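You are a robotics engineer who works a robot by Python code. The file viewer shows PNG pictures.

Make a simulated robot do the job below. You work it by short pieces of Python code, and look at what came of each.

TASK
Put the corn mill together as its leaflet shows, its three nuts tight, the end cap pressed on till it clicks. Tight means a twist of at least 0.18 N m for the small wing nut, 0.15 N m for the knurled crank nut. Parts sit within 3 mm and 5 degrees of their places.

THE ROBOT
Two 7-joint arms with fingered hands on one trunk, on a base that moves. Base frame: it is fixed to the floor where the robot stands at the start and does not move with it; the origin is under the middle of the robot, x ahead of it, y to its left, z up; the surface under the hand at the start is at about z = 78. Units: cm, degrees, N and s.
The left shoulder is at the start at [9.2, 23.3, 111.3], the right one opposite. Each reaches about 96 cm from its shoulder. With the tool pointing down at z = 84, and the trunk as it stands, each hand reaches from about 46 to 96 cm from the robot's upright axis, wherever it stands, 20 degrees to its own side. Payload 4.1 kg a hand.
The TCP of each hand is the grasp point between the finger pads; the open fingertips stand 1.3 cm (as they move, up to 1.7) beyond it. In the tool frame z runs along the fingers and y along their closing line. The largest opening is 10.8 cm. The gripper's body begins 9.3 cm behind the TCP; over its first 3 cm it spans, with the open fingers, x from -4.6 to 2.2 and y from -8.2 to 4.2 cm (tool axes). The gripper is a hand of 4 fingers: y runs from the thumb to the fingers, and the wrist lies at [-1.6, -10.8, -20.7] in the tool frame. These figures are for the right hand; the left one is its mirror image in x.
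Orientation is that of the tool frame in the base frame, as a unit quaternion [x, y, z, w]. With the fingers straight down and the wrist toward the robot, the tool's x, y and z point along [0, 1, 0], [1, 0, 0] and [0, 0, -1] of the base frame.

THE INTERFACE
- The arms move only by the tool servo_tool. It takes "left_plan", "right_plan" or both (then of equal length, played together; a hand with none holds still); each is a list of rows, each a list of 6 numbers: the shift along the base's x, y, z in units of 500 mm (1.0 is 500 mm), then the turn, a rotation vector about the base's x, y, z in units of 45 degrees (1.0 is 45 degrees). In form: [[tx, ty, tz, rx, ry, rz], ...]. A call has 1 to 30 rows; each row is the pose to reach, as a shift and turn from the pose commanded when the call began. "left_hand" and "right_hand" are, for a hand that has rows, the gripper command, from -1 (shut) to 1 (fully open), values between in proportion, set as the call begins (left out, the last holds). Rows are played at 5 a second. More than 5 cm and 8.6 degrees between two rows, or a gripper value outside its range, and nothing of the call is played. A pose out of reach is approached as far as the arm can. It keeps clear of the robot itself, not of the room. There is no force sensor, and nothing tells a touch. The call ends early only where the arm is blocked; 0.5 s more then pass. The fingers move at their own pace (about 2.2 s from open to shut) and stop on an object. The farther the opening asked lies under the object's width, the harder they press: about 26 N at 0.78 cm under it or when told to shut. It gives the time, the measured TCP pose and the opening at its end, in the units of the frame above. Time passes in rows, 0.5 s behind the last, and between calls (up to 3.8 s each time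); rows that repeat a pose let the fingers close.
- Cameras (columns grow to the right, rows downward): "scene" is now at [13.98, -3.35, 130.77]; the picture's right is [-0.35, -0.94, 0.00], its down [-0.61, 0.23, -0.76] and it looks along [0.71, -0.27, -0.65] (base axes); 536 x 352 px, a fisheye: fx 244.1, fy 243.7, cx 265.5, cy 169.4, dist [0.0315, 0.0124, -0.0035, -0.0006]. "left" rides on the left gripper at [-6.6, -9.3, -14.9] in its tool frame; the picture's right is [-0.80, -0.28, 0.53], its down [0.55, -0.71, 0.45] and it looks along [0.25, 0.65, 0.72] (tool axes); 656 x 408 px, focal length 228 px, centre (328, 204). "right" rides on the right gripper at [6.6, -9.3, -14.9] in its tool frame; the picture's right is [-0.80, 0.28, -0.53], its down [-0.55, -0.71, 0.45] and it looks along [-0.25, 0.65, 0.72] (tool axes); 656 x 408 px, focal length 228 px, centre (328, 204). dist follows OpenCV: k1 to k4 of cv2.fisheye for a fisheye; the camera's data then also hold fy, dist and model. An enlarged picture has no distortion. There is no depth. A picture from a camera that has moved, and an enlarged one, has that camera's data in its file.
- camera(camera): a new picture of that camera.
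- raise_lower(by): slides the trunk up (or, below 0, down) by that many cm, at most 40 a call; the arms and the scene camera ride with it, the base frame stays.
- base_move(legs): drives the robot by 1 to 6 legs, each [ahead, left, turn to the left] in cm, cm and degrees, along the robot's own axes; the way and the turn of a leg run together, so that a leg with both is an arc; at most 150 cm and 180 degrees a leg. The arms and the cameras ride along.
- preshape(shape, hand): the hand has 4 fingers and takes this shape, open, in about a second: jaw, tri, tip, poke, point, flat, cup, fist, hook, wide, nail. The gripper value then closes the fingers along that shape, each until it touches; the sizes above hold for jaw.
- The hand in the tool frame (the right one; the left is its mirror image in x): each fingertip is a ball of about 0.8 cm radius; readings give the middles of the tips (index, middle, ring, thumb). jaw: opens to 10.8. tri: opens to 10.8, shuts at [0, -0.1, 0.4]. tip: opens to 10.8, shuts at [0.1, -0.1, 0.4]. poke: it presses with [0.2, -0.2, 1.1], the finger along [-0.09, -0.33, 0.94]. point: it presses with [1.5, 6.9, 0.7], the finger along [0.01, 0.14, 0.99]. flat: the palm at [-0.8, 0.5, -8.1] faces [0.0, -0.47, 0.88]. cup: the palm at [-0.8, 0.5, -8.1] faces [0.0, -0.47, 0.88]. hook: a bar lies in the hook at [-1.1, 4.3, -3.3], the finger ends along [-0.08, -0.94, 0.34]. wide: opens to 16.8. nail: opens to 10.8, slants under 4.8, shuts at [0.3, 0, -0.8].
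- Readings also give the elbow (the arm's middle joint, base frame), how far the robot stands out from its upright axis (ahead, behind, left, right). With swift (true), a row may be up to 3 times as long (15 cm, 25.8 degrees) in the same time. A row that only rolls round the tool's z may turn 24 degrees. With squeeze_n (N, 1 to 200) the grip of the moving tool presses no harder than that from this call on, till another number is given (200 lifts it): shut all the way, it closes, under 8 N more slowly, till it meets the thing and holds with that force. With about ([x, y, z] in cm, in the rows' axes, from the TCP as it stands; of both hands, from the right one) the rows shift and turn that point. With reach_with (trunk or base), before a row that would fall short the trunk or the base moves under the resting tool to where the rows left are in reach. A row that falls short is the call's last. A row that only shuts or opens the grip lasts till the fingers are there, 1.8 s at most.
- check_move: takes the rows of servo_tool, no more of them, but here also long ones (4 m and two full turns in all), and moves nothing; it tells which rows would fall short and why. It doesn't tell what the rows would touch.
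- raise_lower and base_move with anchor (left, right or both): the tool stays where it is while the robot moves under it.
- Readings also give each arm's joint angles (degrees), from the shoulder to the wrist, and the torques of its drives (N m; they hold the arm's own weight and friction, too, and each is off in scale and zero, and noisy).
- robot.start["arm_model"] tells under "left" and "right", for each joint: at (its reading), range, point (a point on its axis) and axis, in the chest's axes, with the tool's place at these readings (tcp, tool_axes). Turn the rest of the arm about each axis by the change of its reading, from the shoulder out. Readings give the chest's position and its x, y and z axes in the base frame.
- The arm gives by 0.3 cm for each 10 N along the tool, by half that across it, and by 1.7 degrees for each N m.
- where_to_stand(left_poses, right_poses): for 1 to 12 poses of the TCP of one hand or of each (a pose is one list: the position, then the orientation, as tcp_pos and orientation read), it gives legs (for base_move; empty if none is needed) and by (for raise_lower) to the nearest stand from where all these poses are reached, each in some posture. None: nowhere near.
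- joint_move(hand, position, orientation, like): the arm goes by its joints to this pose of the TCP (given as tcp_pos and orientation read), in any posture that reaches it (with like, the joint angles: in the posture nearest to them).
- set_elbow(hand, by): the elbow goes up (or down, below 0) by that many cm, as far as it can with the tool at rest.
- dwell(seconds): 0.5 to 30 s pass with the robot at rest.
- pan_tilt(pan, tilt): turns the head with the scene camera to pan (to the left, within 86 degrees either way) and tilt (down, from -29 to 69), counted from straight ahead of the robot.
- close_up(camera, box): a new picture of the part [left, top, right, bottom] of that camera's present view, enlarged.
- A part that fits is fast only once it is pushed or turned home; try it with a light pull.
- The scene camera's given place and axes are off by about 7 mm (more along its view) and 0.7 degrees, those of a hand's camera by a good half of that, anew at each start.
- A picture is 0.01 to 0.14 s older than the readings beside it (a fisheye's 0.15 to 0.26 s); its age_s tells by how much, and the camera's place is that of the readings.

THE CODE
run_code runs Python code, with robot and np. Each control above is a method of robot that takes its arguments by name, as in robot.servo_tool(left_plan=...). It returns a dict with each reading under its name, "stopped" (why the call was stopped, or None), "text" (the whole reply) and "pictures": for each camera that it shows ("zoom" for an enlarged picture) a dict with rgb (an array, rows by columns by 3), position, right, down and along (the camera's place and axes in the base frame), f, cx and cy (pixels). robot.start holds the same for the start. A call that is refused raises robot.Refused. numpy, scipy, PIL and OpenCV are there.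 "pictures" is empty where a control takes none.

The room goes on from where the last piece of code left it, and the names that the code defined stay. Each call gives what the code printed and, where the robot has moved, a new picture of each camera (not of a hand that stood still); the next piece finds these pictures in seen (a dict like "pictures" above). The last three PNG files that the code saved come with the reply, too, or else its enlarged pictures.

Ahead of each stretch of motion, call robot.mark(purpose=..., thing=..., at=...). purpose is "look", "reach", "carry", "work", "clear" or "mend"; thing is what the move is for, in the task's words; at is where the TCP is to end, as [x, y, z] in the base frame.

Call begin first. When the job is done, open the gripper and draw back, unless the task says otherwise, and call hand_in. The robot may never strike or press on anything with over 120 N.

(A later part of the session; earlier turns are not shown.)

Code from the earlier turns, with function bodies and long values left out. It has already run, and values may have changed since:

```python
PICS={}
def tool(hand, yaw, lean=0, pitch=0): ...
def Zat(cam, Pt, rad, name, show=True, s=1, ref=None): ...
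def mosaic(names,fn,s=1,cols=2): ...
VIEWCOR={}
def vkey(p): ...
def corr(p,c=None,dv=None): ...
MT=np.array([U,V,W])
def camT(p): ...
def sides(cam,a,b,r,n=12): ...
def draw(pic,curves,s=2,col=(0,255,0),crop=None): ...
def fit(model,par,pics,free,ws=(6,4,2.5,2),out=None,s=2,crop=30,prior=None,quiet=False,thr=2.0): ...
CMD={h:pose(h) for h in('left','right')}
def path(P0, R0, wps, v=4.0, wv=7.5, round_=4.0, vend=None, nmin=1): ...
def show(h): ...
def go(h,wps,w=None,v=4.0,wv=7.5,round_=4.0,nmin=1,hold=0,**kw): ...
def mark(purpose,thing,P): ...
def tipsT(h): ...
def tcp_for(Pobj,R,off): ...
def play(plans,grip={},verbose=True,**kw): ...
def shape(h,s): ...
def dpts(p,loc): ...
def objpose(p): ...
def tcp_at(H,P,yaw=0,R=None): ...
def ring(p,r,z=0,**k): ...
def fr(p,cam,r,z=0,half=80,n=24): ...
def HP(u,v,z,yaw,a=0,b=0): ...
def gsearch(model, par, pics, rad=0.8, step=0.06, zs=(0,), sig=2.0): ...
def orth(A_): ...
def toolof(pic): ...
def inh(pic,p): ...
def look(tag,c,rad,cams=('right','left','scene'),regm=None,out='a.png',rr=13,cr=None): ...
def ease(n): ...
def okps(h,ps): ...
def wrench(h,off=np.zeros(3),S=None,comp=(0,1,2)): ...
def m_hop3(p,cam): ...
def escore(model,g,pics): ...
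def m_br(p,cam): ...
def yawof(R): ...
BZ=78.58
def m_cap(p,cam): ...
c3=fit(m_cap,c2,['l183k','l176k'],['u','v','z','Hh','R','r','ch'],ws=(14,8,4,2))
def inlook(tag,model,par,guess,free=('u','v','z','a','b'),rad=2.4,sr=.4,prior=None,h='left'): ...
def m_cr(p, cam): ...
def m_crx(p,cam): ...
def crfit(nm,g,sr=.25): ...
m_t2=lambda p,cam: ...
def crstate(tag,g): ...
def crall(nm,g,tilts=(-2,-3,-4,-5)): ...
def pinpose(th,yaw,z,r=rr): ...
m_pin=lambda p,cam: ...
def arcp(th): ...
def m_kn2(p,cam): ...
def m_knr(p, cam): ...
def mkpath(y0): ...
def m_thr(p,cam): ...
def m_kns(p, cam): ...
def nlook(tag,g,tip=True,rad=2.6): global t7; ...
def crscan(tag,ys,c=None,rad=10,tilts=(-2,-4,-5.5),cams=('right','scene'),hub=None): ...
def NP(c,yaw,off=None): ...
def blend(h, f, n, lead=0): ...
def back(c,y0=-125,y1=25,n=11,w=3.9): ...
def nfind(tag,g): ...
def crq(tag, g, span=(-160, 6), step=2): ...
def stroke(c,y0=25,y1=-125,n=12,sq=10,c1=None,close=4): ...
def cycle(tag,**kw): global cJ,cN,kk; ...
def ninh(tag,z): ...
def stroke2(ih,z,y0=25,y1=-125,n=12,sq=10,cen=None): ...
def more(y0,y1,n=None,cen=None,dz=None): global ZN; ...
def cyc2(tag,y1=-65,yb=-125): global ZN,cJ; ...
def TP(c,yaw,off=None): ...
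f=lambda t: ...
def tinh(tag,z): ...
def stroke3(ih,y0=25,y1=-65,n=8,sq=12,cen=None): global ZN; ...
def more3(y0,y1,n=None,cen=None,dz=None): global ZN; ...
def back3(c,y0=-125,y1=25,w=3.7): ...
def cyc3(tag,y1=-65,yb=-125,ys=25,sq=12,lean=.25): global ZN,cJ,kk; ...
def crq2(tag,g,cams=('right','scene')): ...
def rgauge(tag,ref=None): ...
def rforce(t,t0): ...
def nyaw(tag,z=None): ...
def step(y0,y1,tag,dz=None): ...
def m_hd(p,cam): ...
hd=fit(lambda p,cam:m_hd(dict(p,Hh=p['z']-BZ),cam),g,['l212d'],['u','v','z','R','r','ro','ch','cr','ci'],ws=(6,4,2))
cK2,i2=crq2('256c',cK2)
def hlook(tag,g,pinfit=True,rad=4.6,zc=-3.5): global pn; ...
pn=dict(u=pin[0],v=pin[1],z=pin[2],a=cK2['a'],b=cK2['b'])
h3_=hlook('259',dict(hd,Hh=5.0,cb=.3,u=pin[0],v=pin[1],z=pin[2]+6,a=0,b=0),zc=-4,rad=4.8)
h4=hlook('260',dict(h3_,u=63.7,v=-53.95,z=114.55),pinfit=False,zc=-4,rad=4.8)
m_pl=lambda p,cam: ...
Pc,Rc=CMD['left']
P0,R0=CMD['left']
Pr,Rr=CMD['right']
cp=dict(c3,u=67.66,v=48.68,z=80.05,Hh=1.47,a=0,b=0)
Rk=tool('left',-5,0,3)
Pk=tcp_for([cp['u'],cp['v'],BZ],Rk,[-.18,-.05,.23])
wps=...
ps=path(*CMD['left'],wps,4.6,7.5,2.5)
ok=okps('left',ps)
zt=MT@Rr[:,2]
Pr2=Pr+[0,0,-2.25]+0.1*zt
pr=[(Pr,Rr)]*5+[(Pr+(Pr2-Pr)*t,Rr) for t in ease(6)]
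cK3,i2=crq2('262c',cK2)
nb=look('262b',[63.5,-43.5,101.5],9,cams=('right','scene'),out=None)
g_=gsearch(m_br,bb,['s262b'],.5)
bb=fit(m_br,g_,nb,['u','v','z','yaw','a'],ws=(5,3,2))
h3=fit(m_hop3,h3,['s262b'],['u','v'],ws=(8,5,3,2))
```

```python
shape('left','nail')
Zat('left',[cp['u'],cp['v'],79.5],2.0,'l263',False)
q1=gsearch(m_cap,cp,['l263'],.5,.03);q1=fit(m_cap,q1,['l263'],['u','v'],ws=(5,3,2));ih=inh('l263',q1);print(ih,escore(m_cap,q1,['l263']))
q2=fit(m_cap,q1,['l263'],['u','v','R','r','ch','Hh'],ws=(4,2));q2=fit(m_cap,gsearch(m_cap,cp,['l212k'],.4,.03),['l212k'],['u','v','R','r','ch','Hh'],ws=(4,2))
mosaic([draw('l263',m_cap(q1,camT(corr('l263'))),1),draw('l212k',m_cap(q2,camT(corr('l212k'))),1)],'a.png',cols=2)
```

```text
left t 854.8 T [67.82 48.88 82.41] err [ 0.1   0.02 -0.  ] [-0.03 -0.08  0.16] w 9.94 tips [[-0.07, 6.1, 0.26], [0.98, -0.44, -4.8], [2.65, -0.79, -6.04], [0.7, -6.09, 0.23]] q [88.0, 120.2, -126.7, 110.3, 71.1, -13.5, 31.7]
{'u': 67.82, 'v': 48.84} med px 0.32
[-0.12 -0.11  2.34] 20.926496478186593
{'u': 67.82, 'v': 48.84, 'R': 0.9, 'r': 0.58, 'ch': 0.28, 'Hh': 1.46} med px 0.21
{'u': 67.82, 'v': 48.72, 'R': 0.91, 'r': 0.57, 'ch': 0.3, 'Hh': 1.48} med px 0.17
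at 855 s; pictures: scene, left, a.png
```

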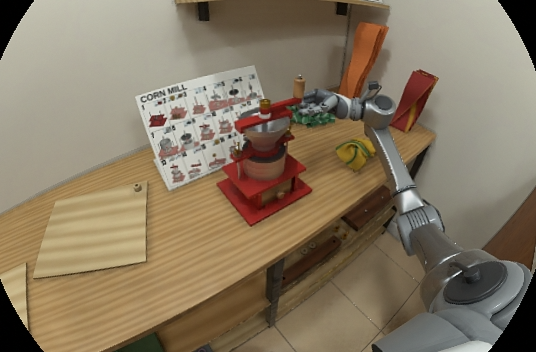

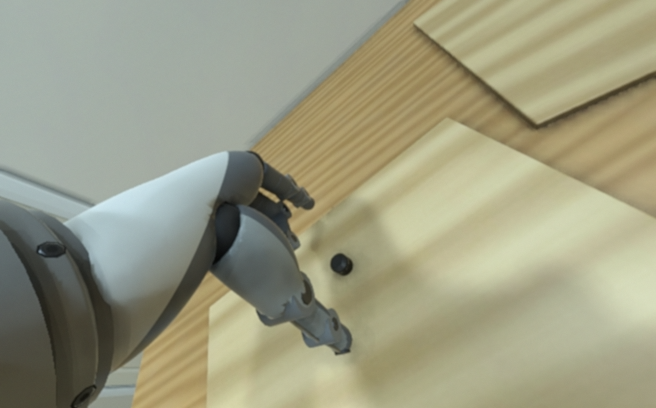

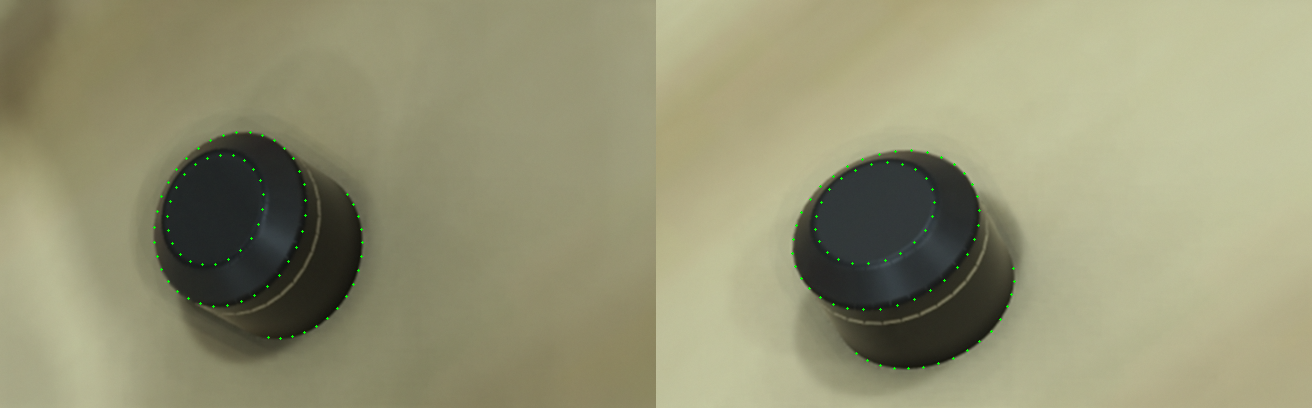

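```python
COFF=np.array([-.17,-.08,-1.28]);Pc,Rc=CMD['left']
d=MT@(Rc@(ih-COFF-[0,0,.08]));Pk=Pc+d;print(Pk)
zs=np.array([3.35,3.2,3.0,2.75,2.45,2.1,1.7,1.3,.9,.55,.28,.1,0])*(-d[2]/3.45)
ps=[(np.r_[(Pc+(Pk-Pc)*min(1,(i+1)/5))[:2],Pk[2]+z],Rc) for i,z in enumerate(zs)]
play({'left':ps},{'left':2.8})
Zat('left',[q1['u'],q1['v'],79.5],2.0,'l264',False)
q1=gsearch(m_cap,q1,['l264'],.4,.03);q1=fit(m_cap,q1,['l264'],['u','v'],ws=(5,3,2));ih=inh('l264',q1);print(ih,escore(m_cap,q1,['l264']),wrench('left')[0])
draw('l264',m_cap(q1,camT(corr('l264'))),1).save('a.png')
```

```text
[67.87 48.89 78.88]
left t 857.9 T [67.96 48.85 78.9 ] err [ 0.08 -0.04  0.02] [-0.12 -0.02 -0.  ] w 2.88 tips [[-0.2, 2.27, -0.81], [1.01, -0.36, -5.06], [2.65, -0.79, -6.04], [-0.02, -2.22, -0.92]] q [97.5, 116.9, -144.4, 106.0, 49.9, -6.1, 51.5]
{'u': 67.7, 'v': 48.78} med px 0.39
[-0.15 -0.14 -1.23] 18.388259530708194 [ 0.26 -1.29 -2.59]
at 858 s; pictures: scene, left, a.png
```

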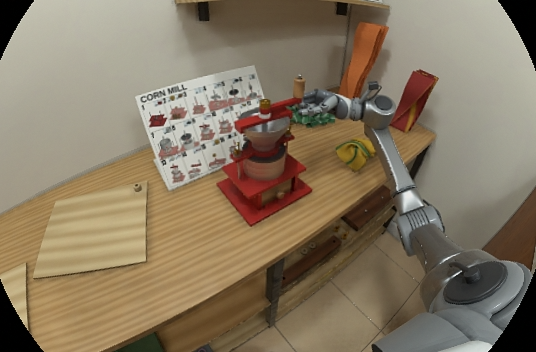

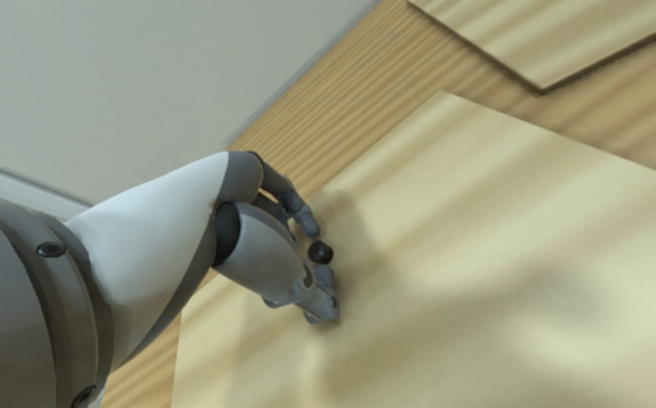

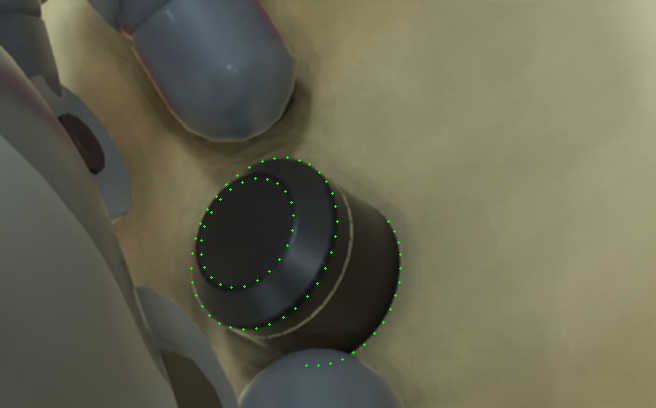

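```python
Pc,Rc=CMD['left'];Pk=Pc+[-.03,0,-0.1]
play({'left':[(Pk,Rc)]*8},{'left':0},squeeze_n=4)
def m_capr(p,cam):
    y=p['py'];o=[ring(p,p['r'],0,n=22)];q0=p.get('ref',p);d=np.degrees(np.arctan2(cam[1]-q0['v'],cam[0]-q0['u']));pp=dict(p,yaw=0)
    for a in(y+90,y-90):
        o+=[ring(pp,p['R'],-p['ch'],n=14,a0=a-55,a1=a+55)]
        k=((d-a+180)%360-180)
        if abs(k)<100: lo,hi=max(-50,k-75),min(50,k+75);o+=[ring(pp,p['R'],-p['Hh'],n=14,a0=a+lo,a1=a+hi)]
    return o
CP=dict(R=.9,r=.58,ch=.29,Hh=1.48,a=0,b=0,yaw=0)
q3,i1=inlook('l265',m_capr,dict(CP,py=-5),COFF,free=('u','v','z'),rad=1.9,sr=.3,prior={'z':(80.05,.05)})
mark('carry','end cap',[63.8,-54.2,110])
play({'left':[(Pk+[0,0,z],Rc) for z in (.25,.7,1.2,1.6,1.8,1.8,1.8)]})
q4,i2=inlook('l266',m_capr,dict(CP,py=-5),COFF,rad=1.9,sr=.3)
Zat('left',[q4['u'],q4['v'],q4['z']-.7],1.7,'l266g',False)
mosaic([i1,i2,'l266g'],'a.png',cols=2)
```

```text
left t 859.6 T [67.9  48.79 78.76] err [ 0.06 -0.1  -0.02] [-0.12 -0.02 -0.  ] w 1.67 tips [[-0.3, 1.51, -0.82], [0.99, -0.37, -5.76], [2.66, -0.67, -6.53], [-0.05, -1.6, -0.9]] q [98.4, 116.9, -145.4, 105.8, 49.1, -5.8, 52.2]
{'u': 67.92, 'v': 48.63, 'z': 79.99} med px 0.35
l265 [-0.14  0.08 -1.27] score 19.2
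left t 861.1 T [67.81 48.89 80.49] err [-0.04  0.01 -0.09] [-0.12 -0.02 -0.  ] w 1.5 tips [[-0.19, 1.54, -0.88], [0.85, -0.23, -6.01], [2.74, -0.6, -6.77], [-0.05, -1.6, -0.9]] q [82.3, 117.3, -128.1, 108.1, 55.7, -6.7, 47.5]
{'u': 67.84, 'v': 48.8, 'z': 81.74, 'a': -0.21, 'b': 0.44} med px 0.26
l266 [-0.13  0.09 -1.27] score 18.5
at 861 s; pictures: scene, left, a.png
```

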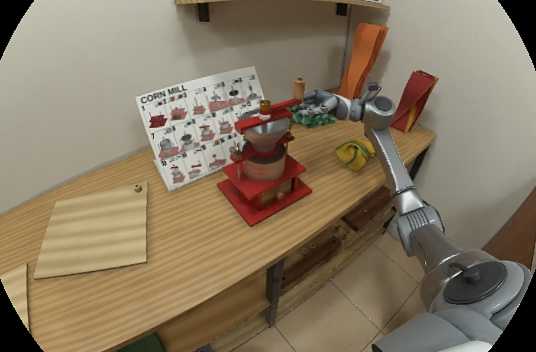

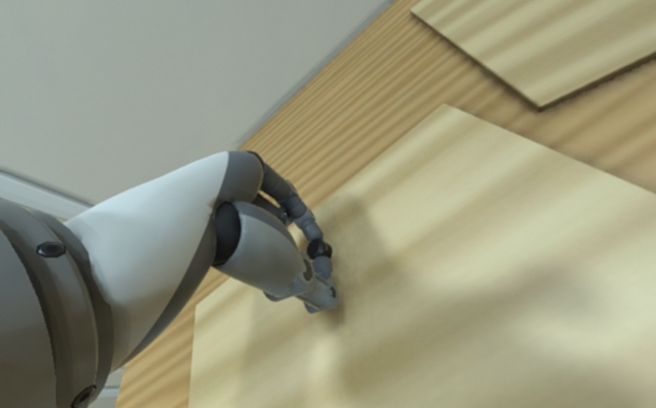

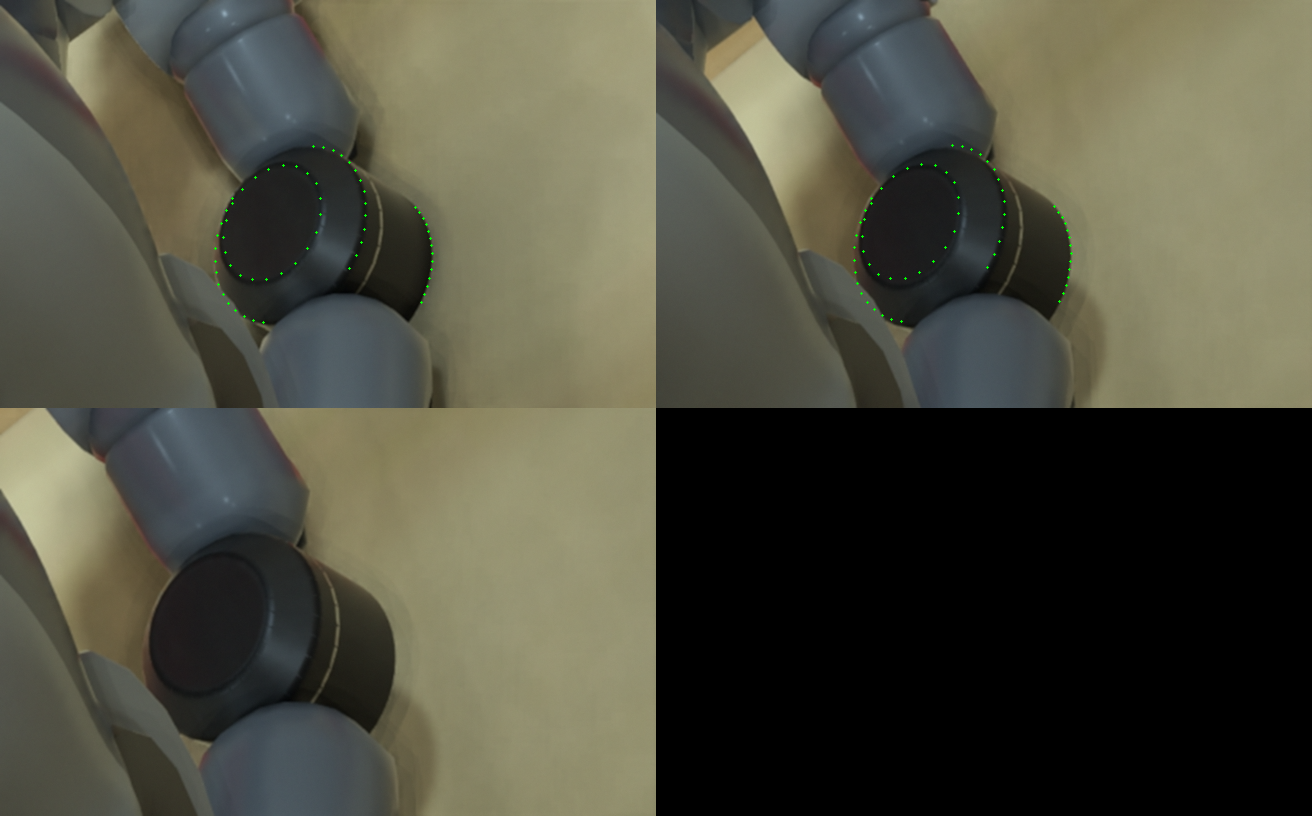

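```python
import inspect
show('left');show('right')
print(q4,pn,hd,CP,COFF)
```

```text
left t 861.1 T [67.81 48.89 80.49] err [-0.04  0.01 -0.09] [-0.12 -0.02 -0.  ] w 1.5 tips [[-0.19, 1.54, -0.88], [0.85, -0.23, -6.01], [2.74, -0.6, -6.77], [-0.05, -1.6, -0.9]] q [82.3, 117.3, -128.1, 108.1, 55.7, -6.7, 47.5]
right t 861.1 T [ 63.92 -54.18 101.39] err [-0.2   0.01 -0.16] [-0.11  0.09 -0.08] w 3.0 tips [[0.08, 2.35, 0.49], [-0.93, -0.4, -5.15], [-2.64, -0.71, -6.06], [-0.11, -2.37, 0.29]] q [30.2, 40.6, 9.0, 73.1, -68.1, 72.3, -159.6]
{'R': 0.9, 'r': 0.58, 'ch': 0.29, 'Hh': 1.48, 'a': -0.21071238178016316, 'b': 0.43956338048082993, 'yaw': 0, 'py': -5, 'u': 67.84106163414751, 'v': 48.79660491004013, 'z': 81.74038072562199, 'ref': {'R': 0.9, 'r': 0.58, 'ch': 0.29, 'Hh': 1.48, 'a': 0, 'b': 0, 'yaw': 0, 'py': -5, 'u': np.float64(67.64706139064738), 'v': np.float64(48.7402496978606), 'z': np.float64(81.7643466476776)}} {'u': 63.67900036147033, 'v': -53.95687923848857, 'z': 110.74976403587821, 'a': -0.5603947058613603, 'b': -0.48536911782622} {'u': 60.32649468972377, 'v': 64.46341550227223, 'z': 83.53467917167326, 'R': 1.413767250120588, 'r': 0.4561293133674084, 'ro': 0.66021970665052, 'ci': 0.2024524572935898, 'ch': 0.30727022689746913, 'cr': 0.3027930789072983, 'cb': 0.2, 'Hh': 4.954679171673263, 'a': 0, 'b': 0} {'R': 0.9, 'r': 0.58, 'ch': 0.29, 'Hh': 1.48, 'a': 0, 'b': 0, 'yaw': 0} [-0.17 -0.08 -1.28]
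at 861 s; pictures: none, as the robot has not moved
```

```python
s=robot.camera(camera='scene')['pictures']['scene'];r=robot.camera(camera='right')['pictures']['right'];l=robot.camera(camera='left')['pictures']['left']
from PIL import Image
Image.fromarray(s['rgb']).resize((1072,704)).save('s.png');Image.fromarray(r['rgb']).resize((984,612)).save('r.png');Image.fromarray(l['rgb']).resize((984,612)).save('l.png')
```

```text
at 861 s; pictures: s.png, r.png, l.png
```

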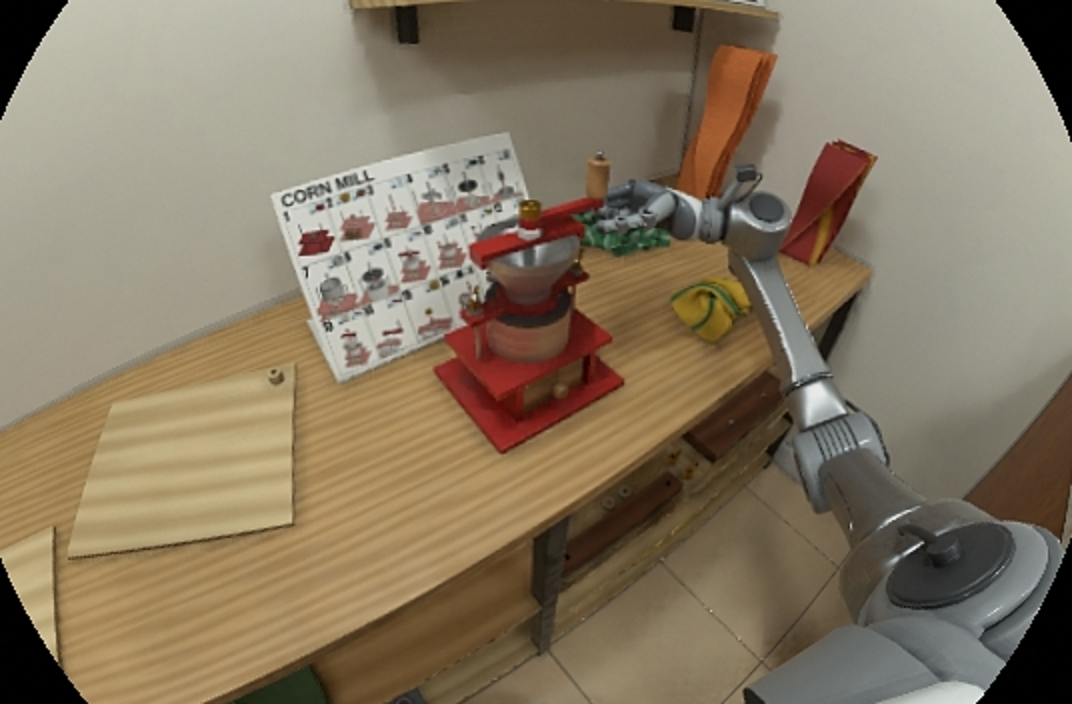

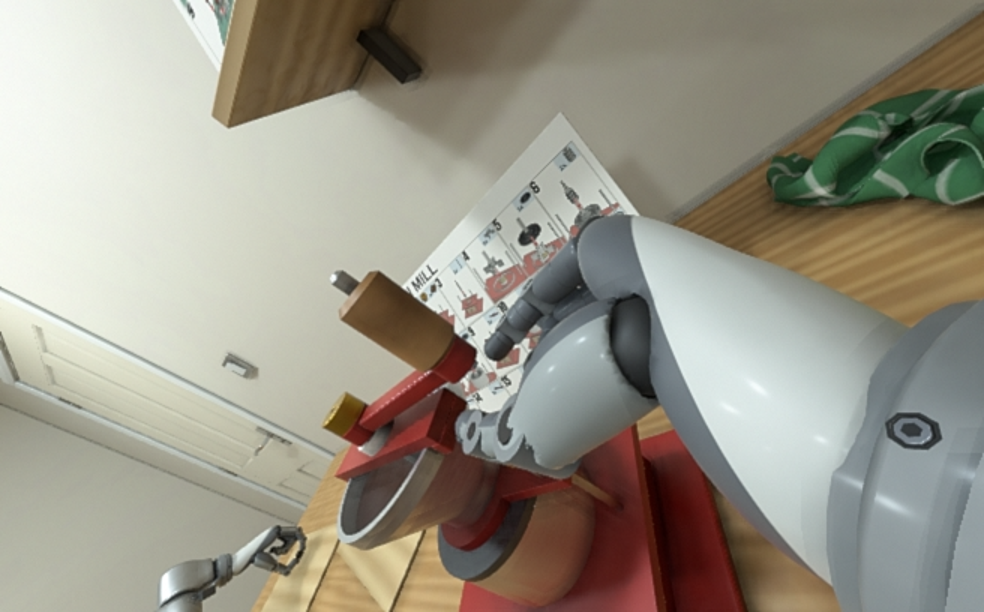

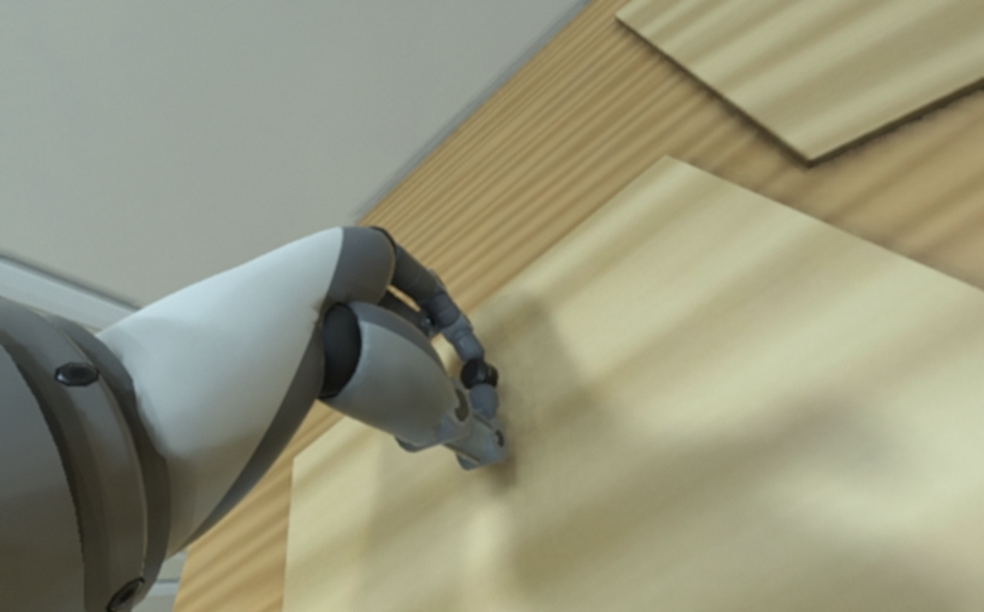

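```python
Pt,Rtl=toolof('l266');Pn,Rn=objpose(dict(q4,yaw=-5));H=(Rtl.T@((Pn-Pt)@MT),Rtl.T@Rn)
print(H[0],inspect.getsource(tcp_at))
nm=look('267',[63.8,-54.2,109.5],3.2,cams=('right','scene'),out=None)
pn=dict(pn,u=63.86,v=-54.3,z=110.6)
pn=gsearch(m_pin,pn,nm,.3,.03,zs=(-.1,0,.1));pn=fit(m_pin,pn,nm,['u','v','z'],ws=(4,2.5,1.5))
mosaic([draw(n,m_pin(pn,camT(corr(n))),1) for n in nm],'a.png',cols=2)
P0,R0=CMD['left']
Pg,Rg=HP(pn['u'],pn['v'],pn['z']+1.48+1.4,-38)
print(Pg,yawof(Rg))
wps=[(P0+[1.5,-3,7],R0),((70.5,10,103),tool('left',-15,0,3)),((67,-28,114),tool('left',-30,0,3)),(Pg+[0,4,1.0],Rg),(Pg,Rg)]
ps=path(P0,R0,wps,4.0,7.5,5.0);print(len(ps))
print(okps('left',ps[::2]+[ps[-1]]))
```

```text
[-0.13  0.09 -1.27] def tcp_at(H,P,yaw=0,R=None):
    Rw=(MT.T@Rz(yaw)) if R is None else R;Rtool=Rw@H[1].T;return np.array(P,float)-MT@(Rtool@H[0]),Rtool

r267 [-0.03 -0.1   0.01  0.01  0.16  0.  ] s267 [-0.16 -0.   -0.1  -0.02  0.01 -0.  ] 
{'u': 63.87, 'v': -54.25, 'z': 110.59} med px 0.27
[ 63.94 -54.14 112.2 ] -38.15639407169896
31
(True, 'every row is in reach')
at 861 s; pictures: scene, a.png
```

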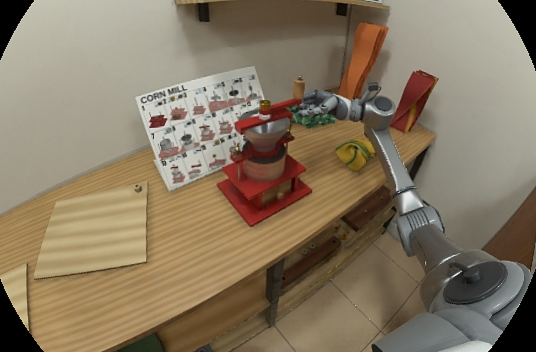

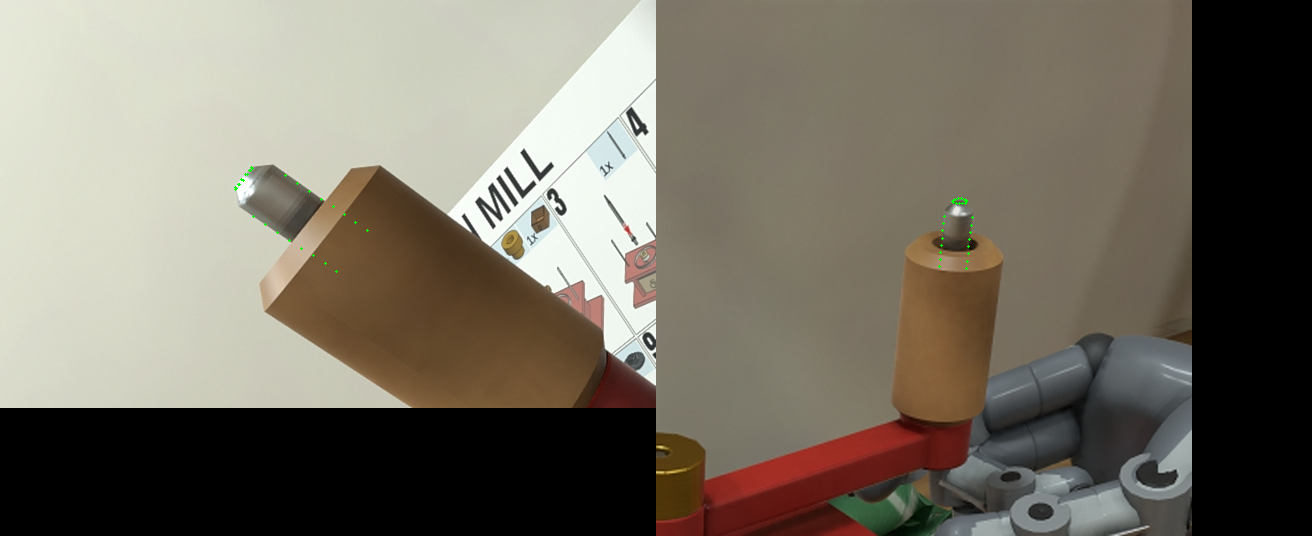

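```python
mark('carry','end cap',Pg)
Pr,Rr=CMD['right']
n=len(ps)
pr=[(Pr+np.array([-.05,0,.45])*min(1,max(0,(i-10)/8)),Rr) for i in range(n)]
play({'left':ps,'right':pr},{'right':0},squeeze_n=4)
q5,im5=inlook('l268',m_capr,dict(CP,py=-38),[-.13,.09,-1.27],free=('u','v','z'))
nm=look('268',[63.8,-54.2,111.5],3.4,cams=('right','scene'),out=None)
mosaic([im5]+nm,'a.png',cols=2)
```

```text
left t 869.8 T [ 64.04 -54.16 112.22] err [ 0.1  -0.02  0.02] [-0.01 -0.05  0.06] w 1.3 tips [[-0.21, 1.4, -0.71], [0.85, -0.23, -6.01], [2.74, -0.6, -6.77], [-0.09, -1.47, -0.86]] q [120.7, 4.7, -79.6, 58.3, 83.3, -68.6, 61.4]
right t 869.8 T [ 63.74 -54.21 102.  ] err [-0.32 -0.02  0.  ] [ 0.02 -0.01 -0.07] w 0.02 tips [[0.16, 0.41, 0.44], [-0.95, -0.39, -5.68], [-2.72, -0.69, -6.56], [0.09, -0.79, 0.42]] q [30.5, 41.1, 9.0, 74.3, -68.2, 71.9, -158.1]
{'u': 63.93, 'v': -54.26, 'z': 113.63} med px 0.48
l268 [-0.17  0.1  -1.44] score 19.6
r268 [-0.02 -0.2   0.05 -0.36  0.29  0.03] s268 [-0.25 -0.06 -0.11 -0.08  0.1  -0.01]
at 871 s; pictures: scene, right, left, a.png
```

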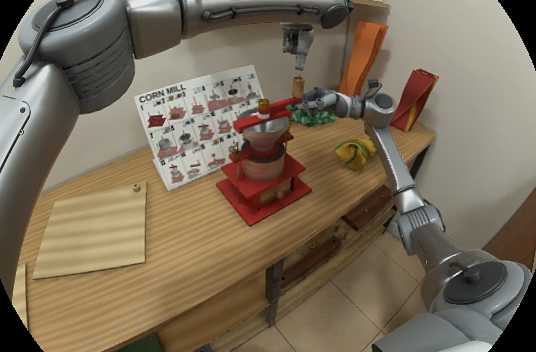

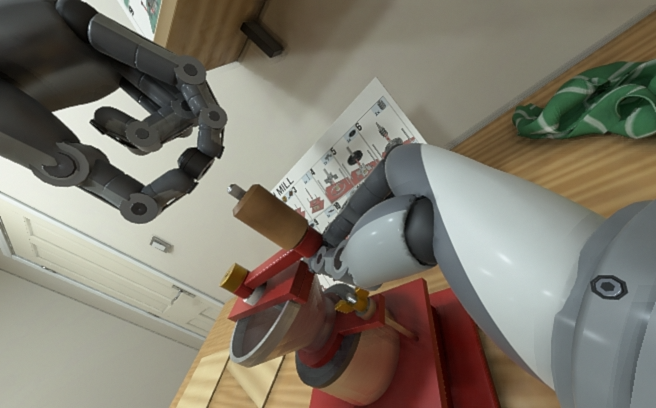

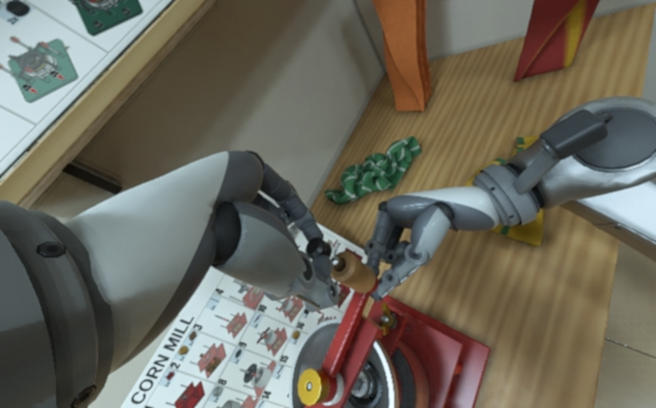

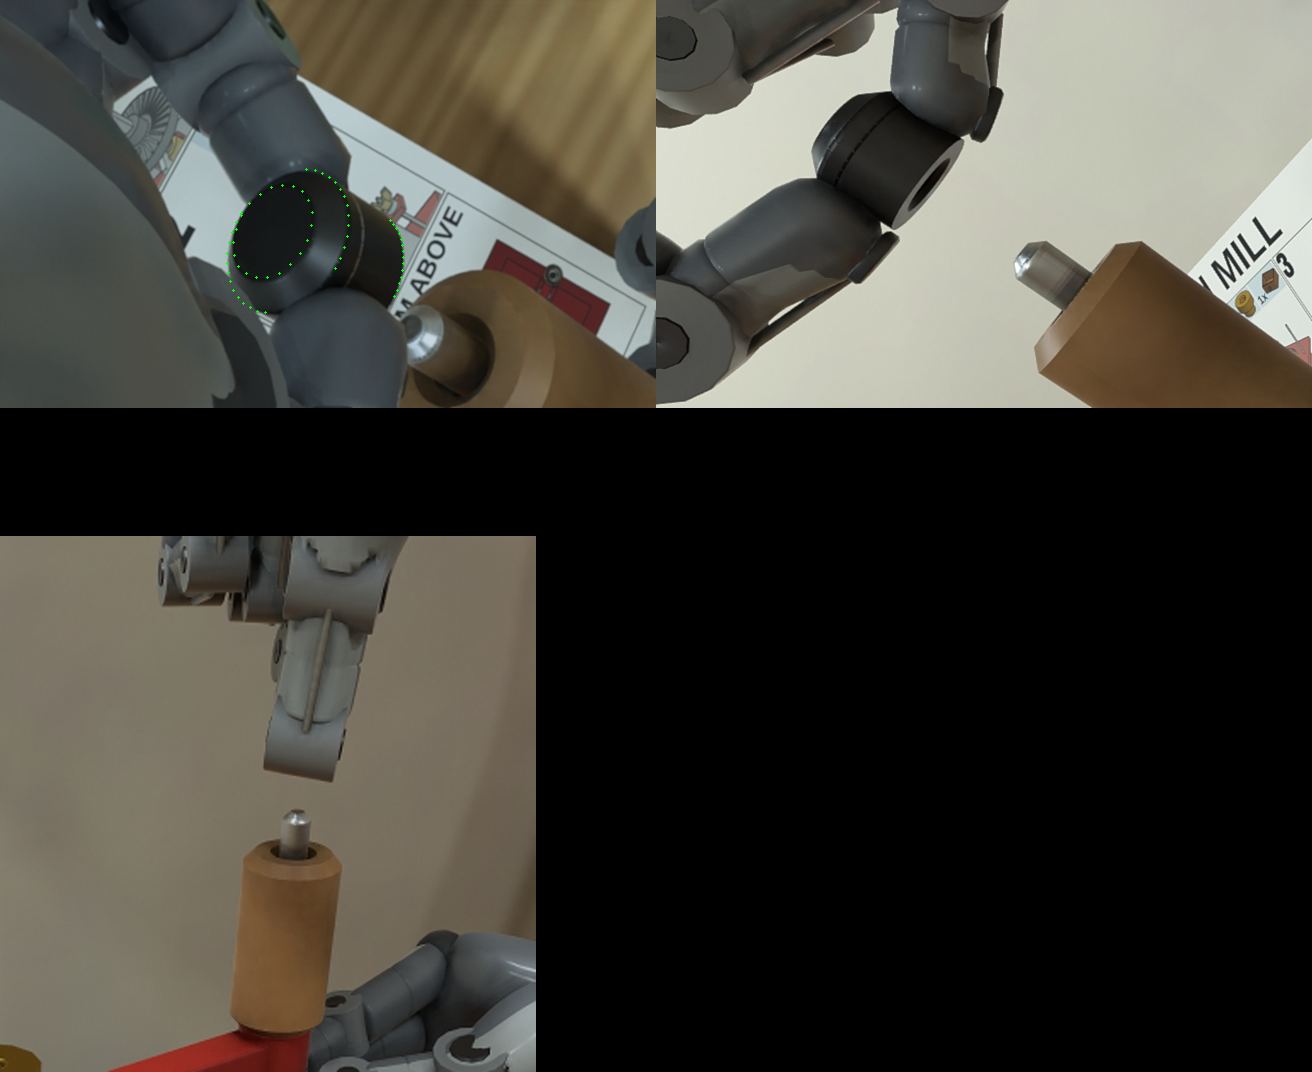

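```python
Zat('right',[63.9,-54.2,111.7],2.3,'r269',False);Zat('left',[63.9,-54.2,111.7],2.2,'l269',False)
mosaic(['r269','l269'],'a.png',s=2,cols=1)
```

```text
at 873 s; pictures: a.png
```

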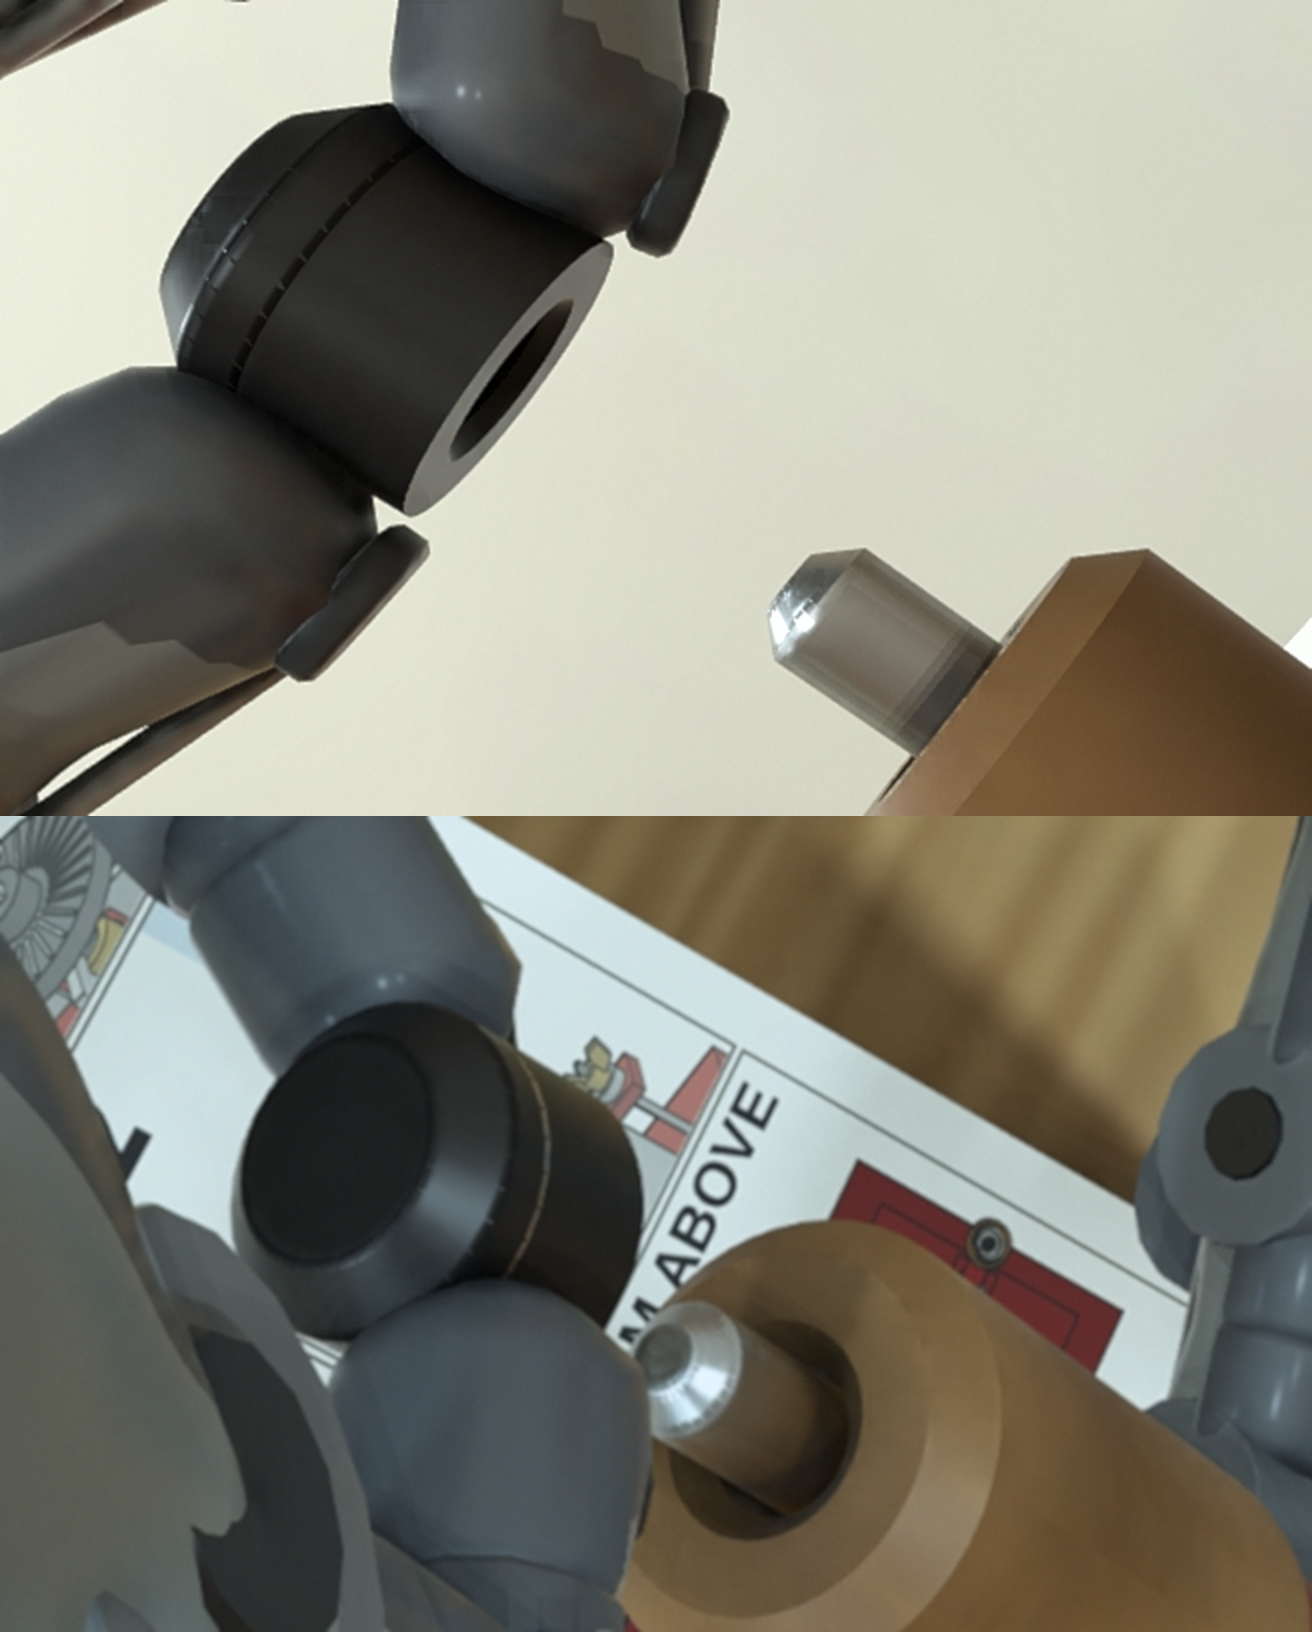

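```python
def m_cap2(p,cam):
    if cam[2]<p['z']+1: return [ring(p,p['R'],-p['Hh'],n=36),ring(p,p['rb'],-p['Hh'],n=24),fr(p,cam,p['r'],0,75,16)]
    q0=p.get('ref',p);d=np.degrees(np.arctan2(cam[1]-q0['v'],cam[0]-q0['u']));pp=dict(p,yaw=0);y=p['py']
    return m_capr(p,cam)
def m_pin2(p,cam):
    if cam[2]<p['z']+3: return [fr(p,cam,.2,0,80,8)]+sides(cam,*dpts(p,[[0,0,-.27],[0,0,-1.0]]),.39,8)
    return [ring(p,.2,0,n=14),ring(p,.39,-.22,n=20)]+sides(cam,*dpts(p,[[0,0,-.3],[0,0,-1.0]]),.39,6)
def align(tag,cp,pp,fitpin=True):
    c=[pp['u'],pp['v'],(cp['z']+pp['z'])/2-.4]
    nm=look(tag,c,2.3,cams=('right','left','scene'),out=None)
    pp=gsearch(m_pin2,pp,[nm[0],nm[2]],.25,.025,zs=(-.1,-.05,0,.05,.1));pp=fit(m_pin2,pp,[nm[0],nm[2]],['u','v','z'],ws=(4,2.5,1.5))
    pl=gsearch(m_pin2,pp,[nm[1]],.3,.03);pl=fit(m_pin2,pl,[nm[1]],['u','v'],ws=(4,2.5,1.5))
    # shift the left view so that the pin agrees
    d=np.array([pp['u']-pl['u'],pp['v']-pl['v'],0]);P=PICS[nm[1]];Rc=orth(np.array([P['right'],P['down'],P['along']]).T)
    VIEWCOR[vkey(P)]=VIEWCOR[vkey(P)]+np.r_[Rc.T@(MT.T@d),0,0,0]
    cp=dict(cp);cp['ref']=dict(cp);cp=gsearch(m_cap2,cp,nm[:2],.3,.03,zs=(-.2,-.1,0,.1,.2));cp=fit(m_cap2,cp,nm[:2],['u','v','z','a','b'],ws=(6,4,2.5,1.5))
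    b=dpts(cp,[[0,0,-cp['Hh']]])[0];print('cap bottom',b,'minus pin top',b-[pp['u'],pp['v'],pp['z']])
    mosaic([draw(n,m_cap2(cp,camT(corr(n)))+m_pin2(pp,camT(corr(n))),1) for n in nm],'a.png',cols=2)
    return cp,pp
cq,pn=align('270',dict(q5,rb=.52,z=113.55),pn)
cq=fit(m_cap2,cq,['r270','l270'],['u','v','z','a','b','rb','Hh','R'],ws=(2.5,1.5));print(dpts(cq,[[0,0,-cq['Hh']]])[0])
```

```text
r270 [-0.01 -0.18  0.03 -0.28  0.29  0.04] l270 [-0.   -0.1  -0.12 -0.   -0.01 -0.01] s270 [-0.24 -0.06 -0.12 -0.08  0.09 -0.01] 
{'u': 63.9, 'v': -54.27, 'z': 110.54} med px 0.43
{'u': 63.88, 'v': -54.24} med px 0.22
{'u': 63.83, 'v': -54.36, 'z': 113.78, 'a': -2.3, 'b': -1.95} med px 0.21
cap bottom [ 63.88 -54.42 112.3 ] minus pin top [-0.02 -0.14  1.76]
{'u': 63.82, 'v': -54.36, 'z': 113.8, 'a': -2.37, 'b': -1.94, 'rb': 0.52, 'Hh': 1.5, 'R': 0.89} med px 0.18
[ 63.87 -54.42 112.3 ]
at 876 s; pictures: a.png
```

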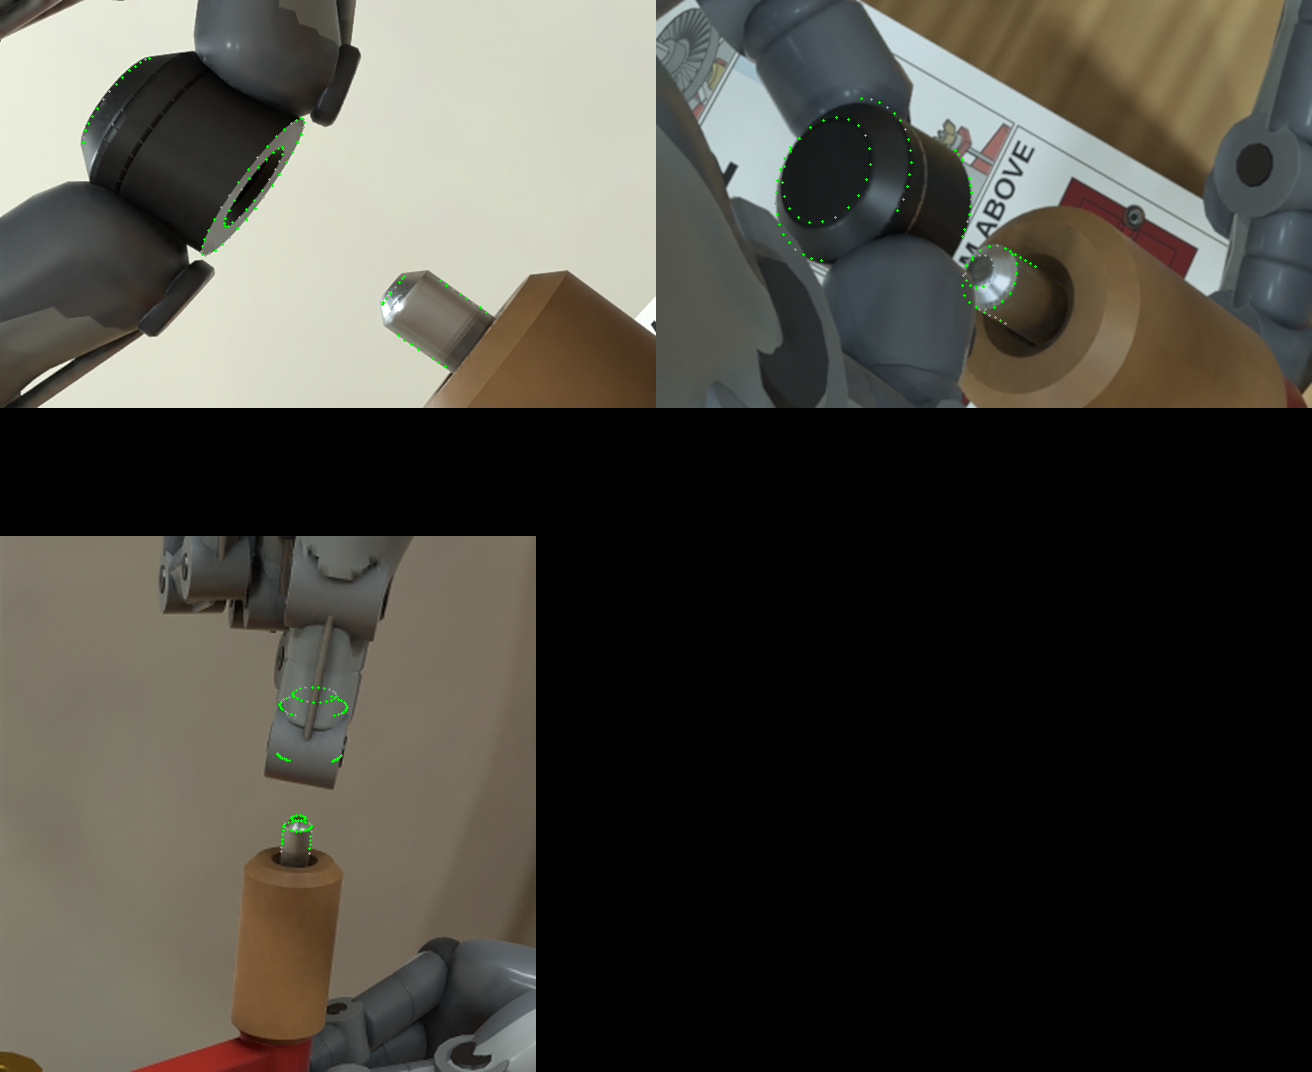

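```python
nm=look('271',[63.85,-54.2,103],3,cams=('right','left','scene'),out=None)
tp=tipsT('right');print(tp)
def ball(c,cam,r=.8):
    d=c-cam;d/=np.linalg.norm(d);a=np.cross(d,[0,0,1.]);a/=np.linalg.norm(a);b=np.cross(d,a);t=np.linspace(0,2*np.pi,30)
    return c+r*(np.cos(t)[:,None]*a+np.sin(t)[:,None]*b)
bs=dict(u=63.86,v=-54.21,z=103.06)
mosaic([draw(n,[ball(tp[0],camT(corr(n))),ball(tp[3],camT(corr(n))),ring(bs,1.0,0,n=30)],1) for n in nm],'a.png',cols=2)
```

```text
r271 [-0.01 -0.17  0.02 -0.27  0.28  0.04] l271 [-0.01 -0.09 -0.11 -0.    0.   -0.02] s271 [-0.22 -0.06 -0.11 -0.08  0.07 -0.02] 
[[ 64.21 -53.82 102.12]
 [ 62.55 -59.84 101.55]
 [ 62.11 -60.82  99.86]
 [ 63.02 -53.68 102.05]]
at 879 s; pictures: a.png
```

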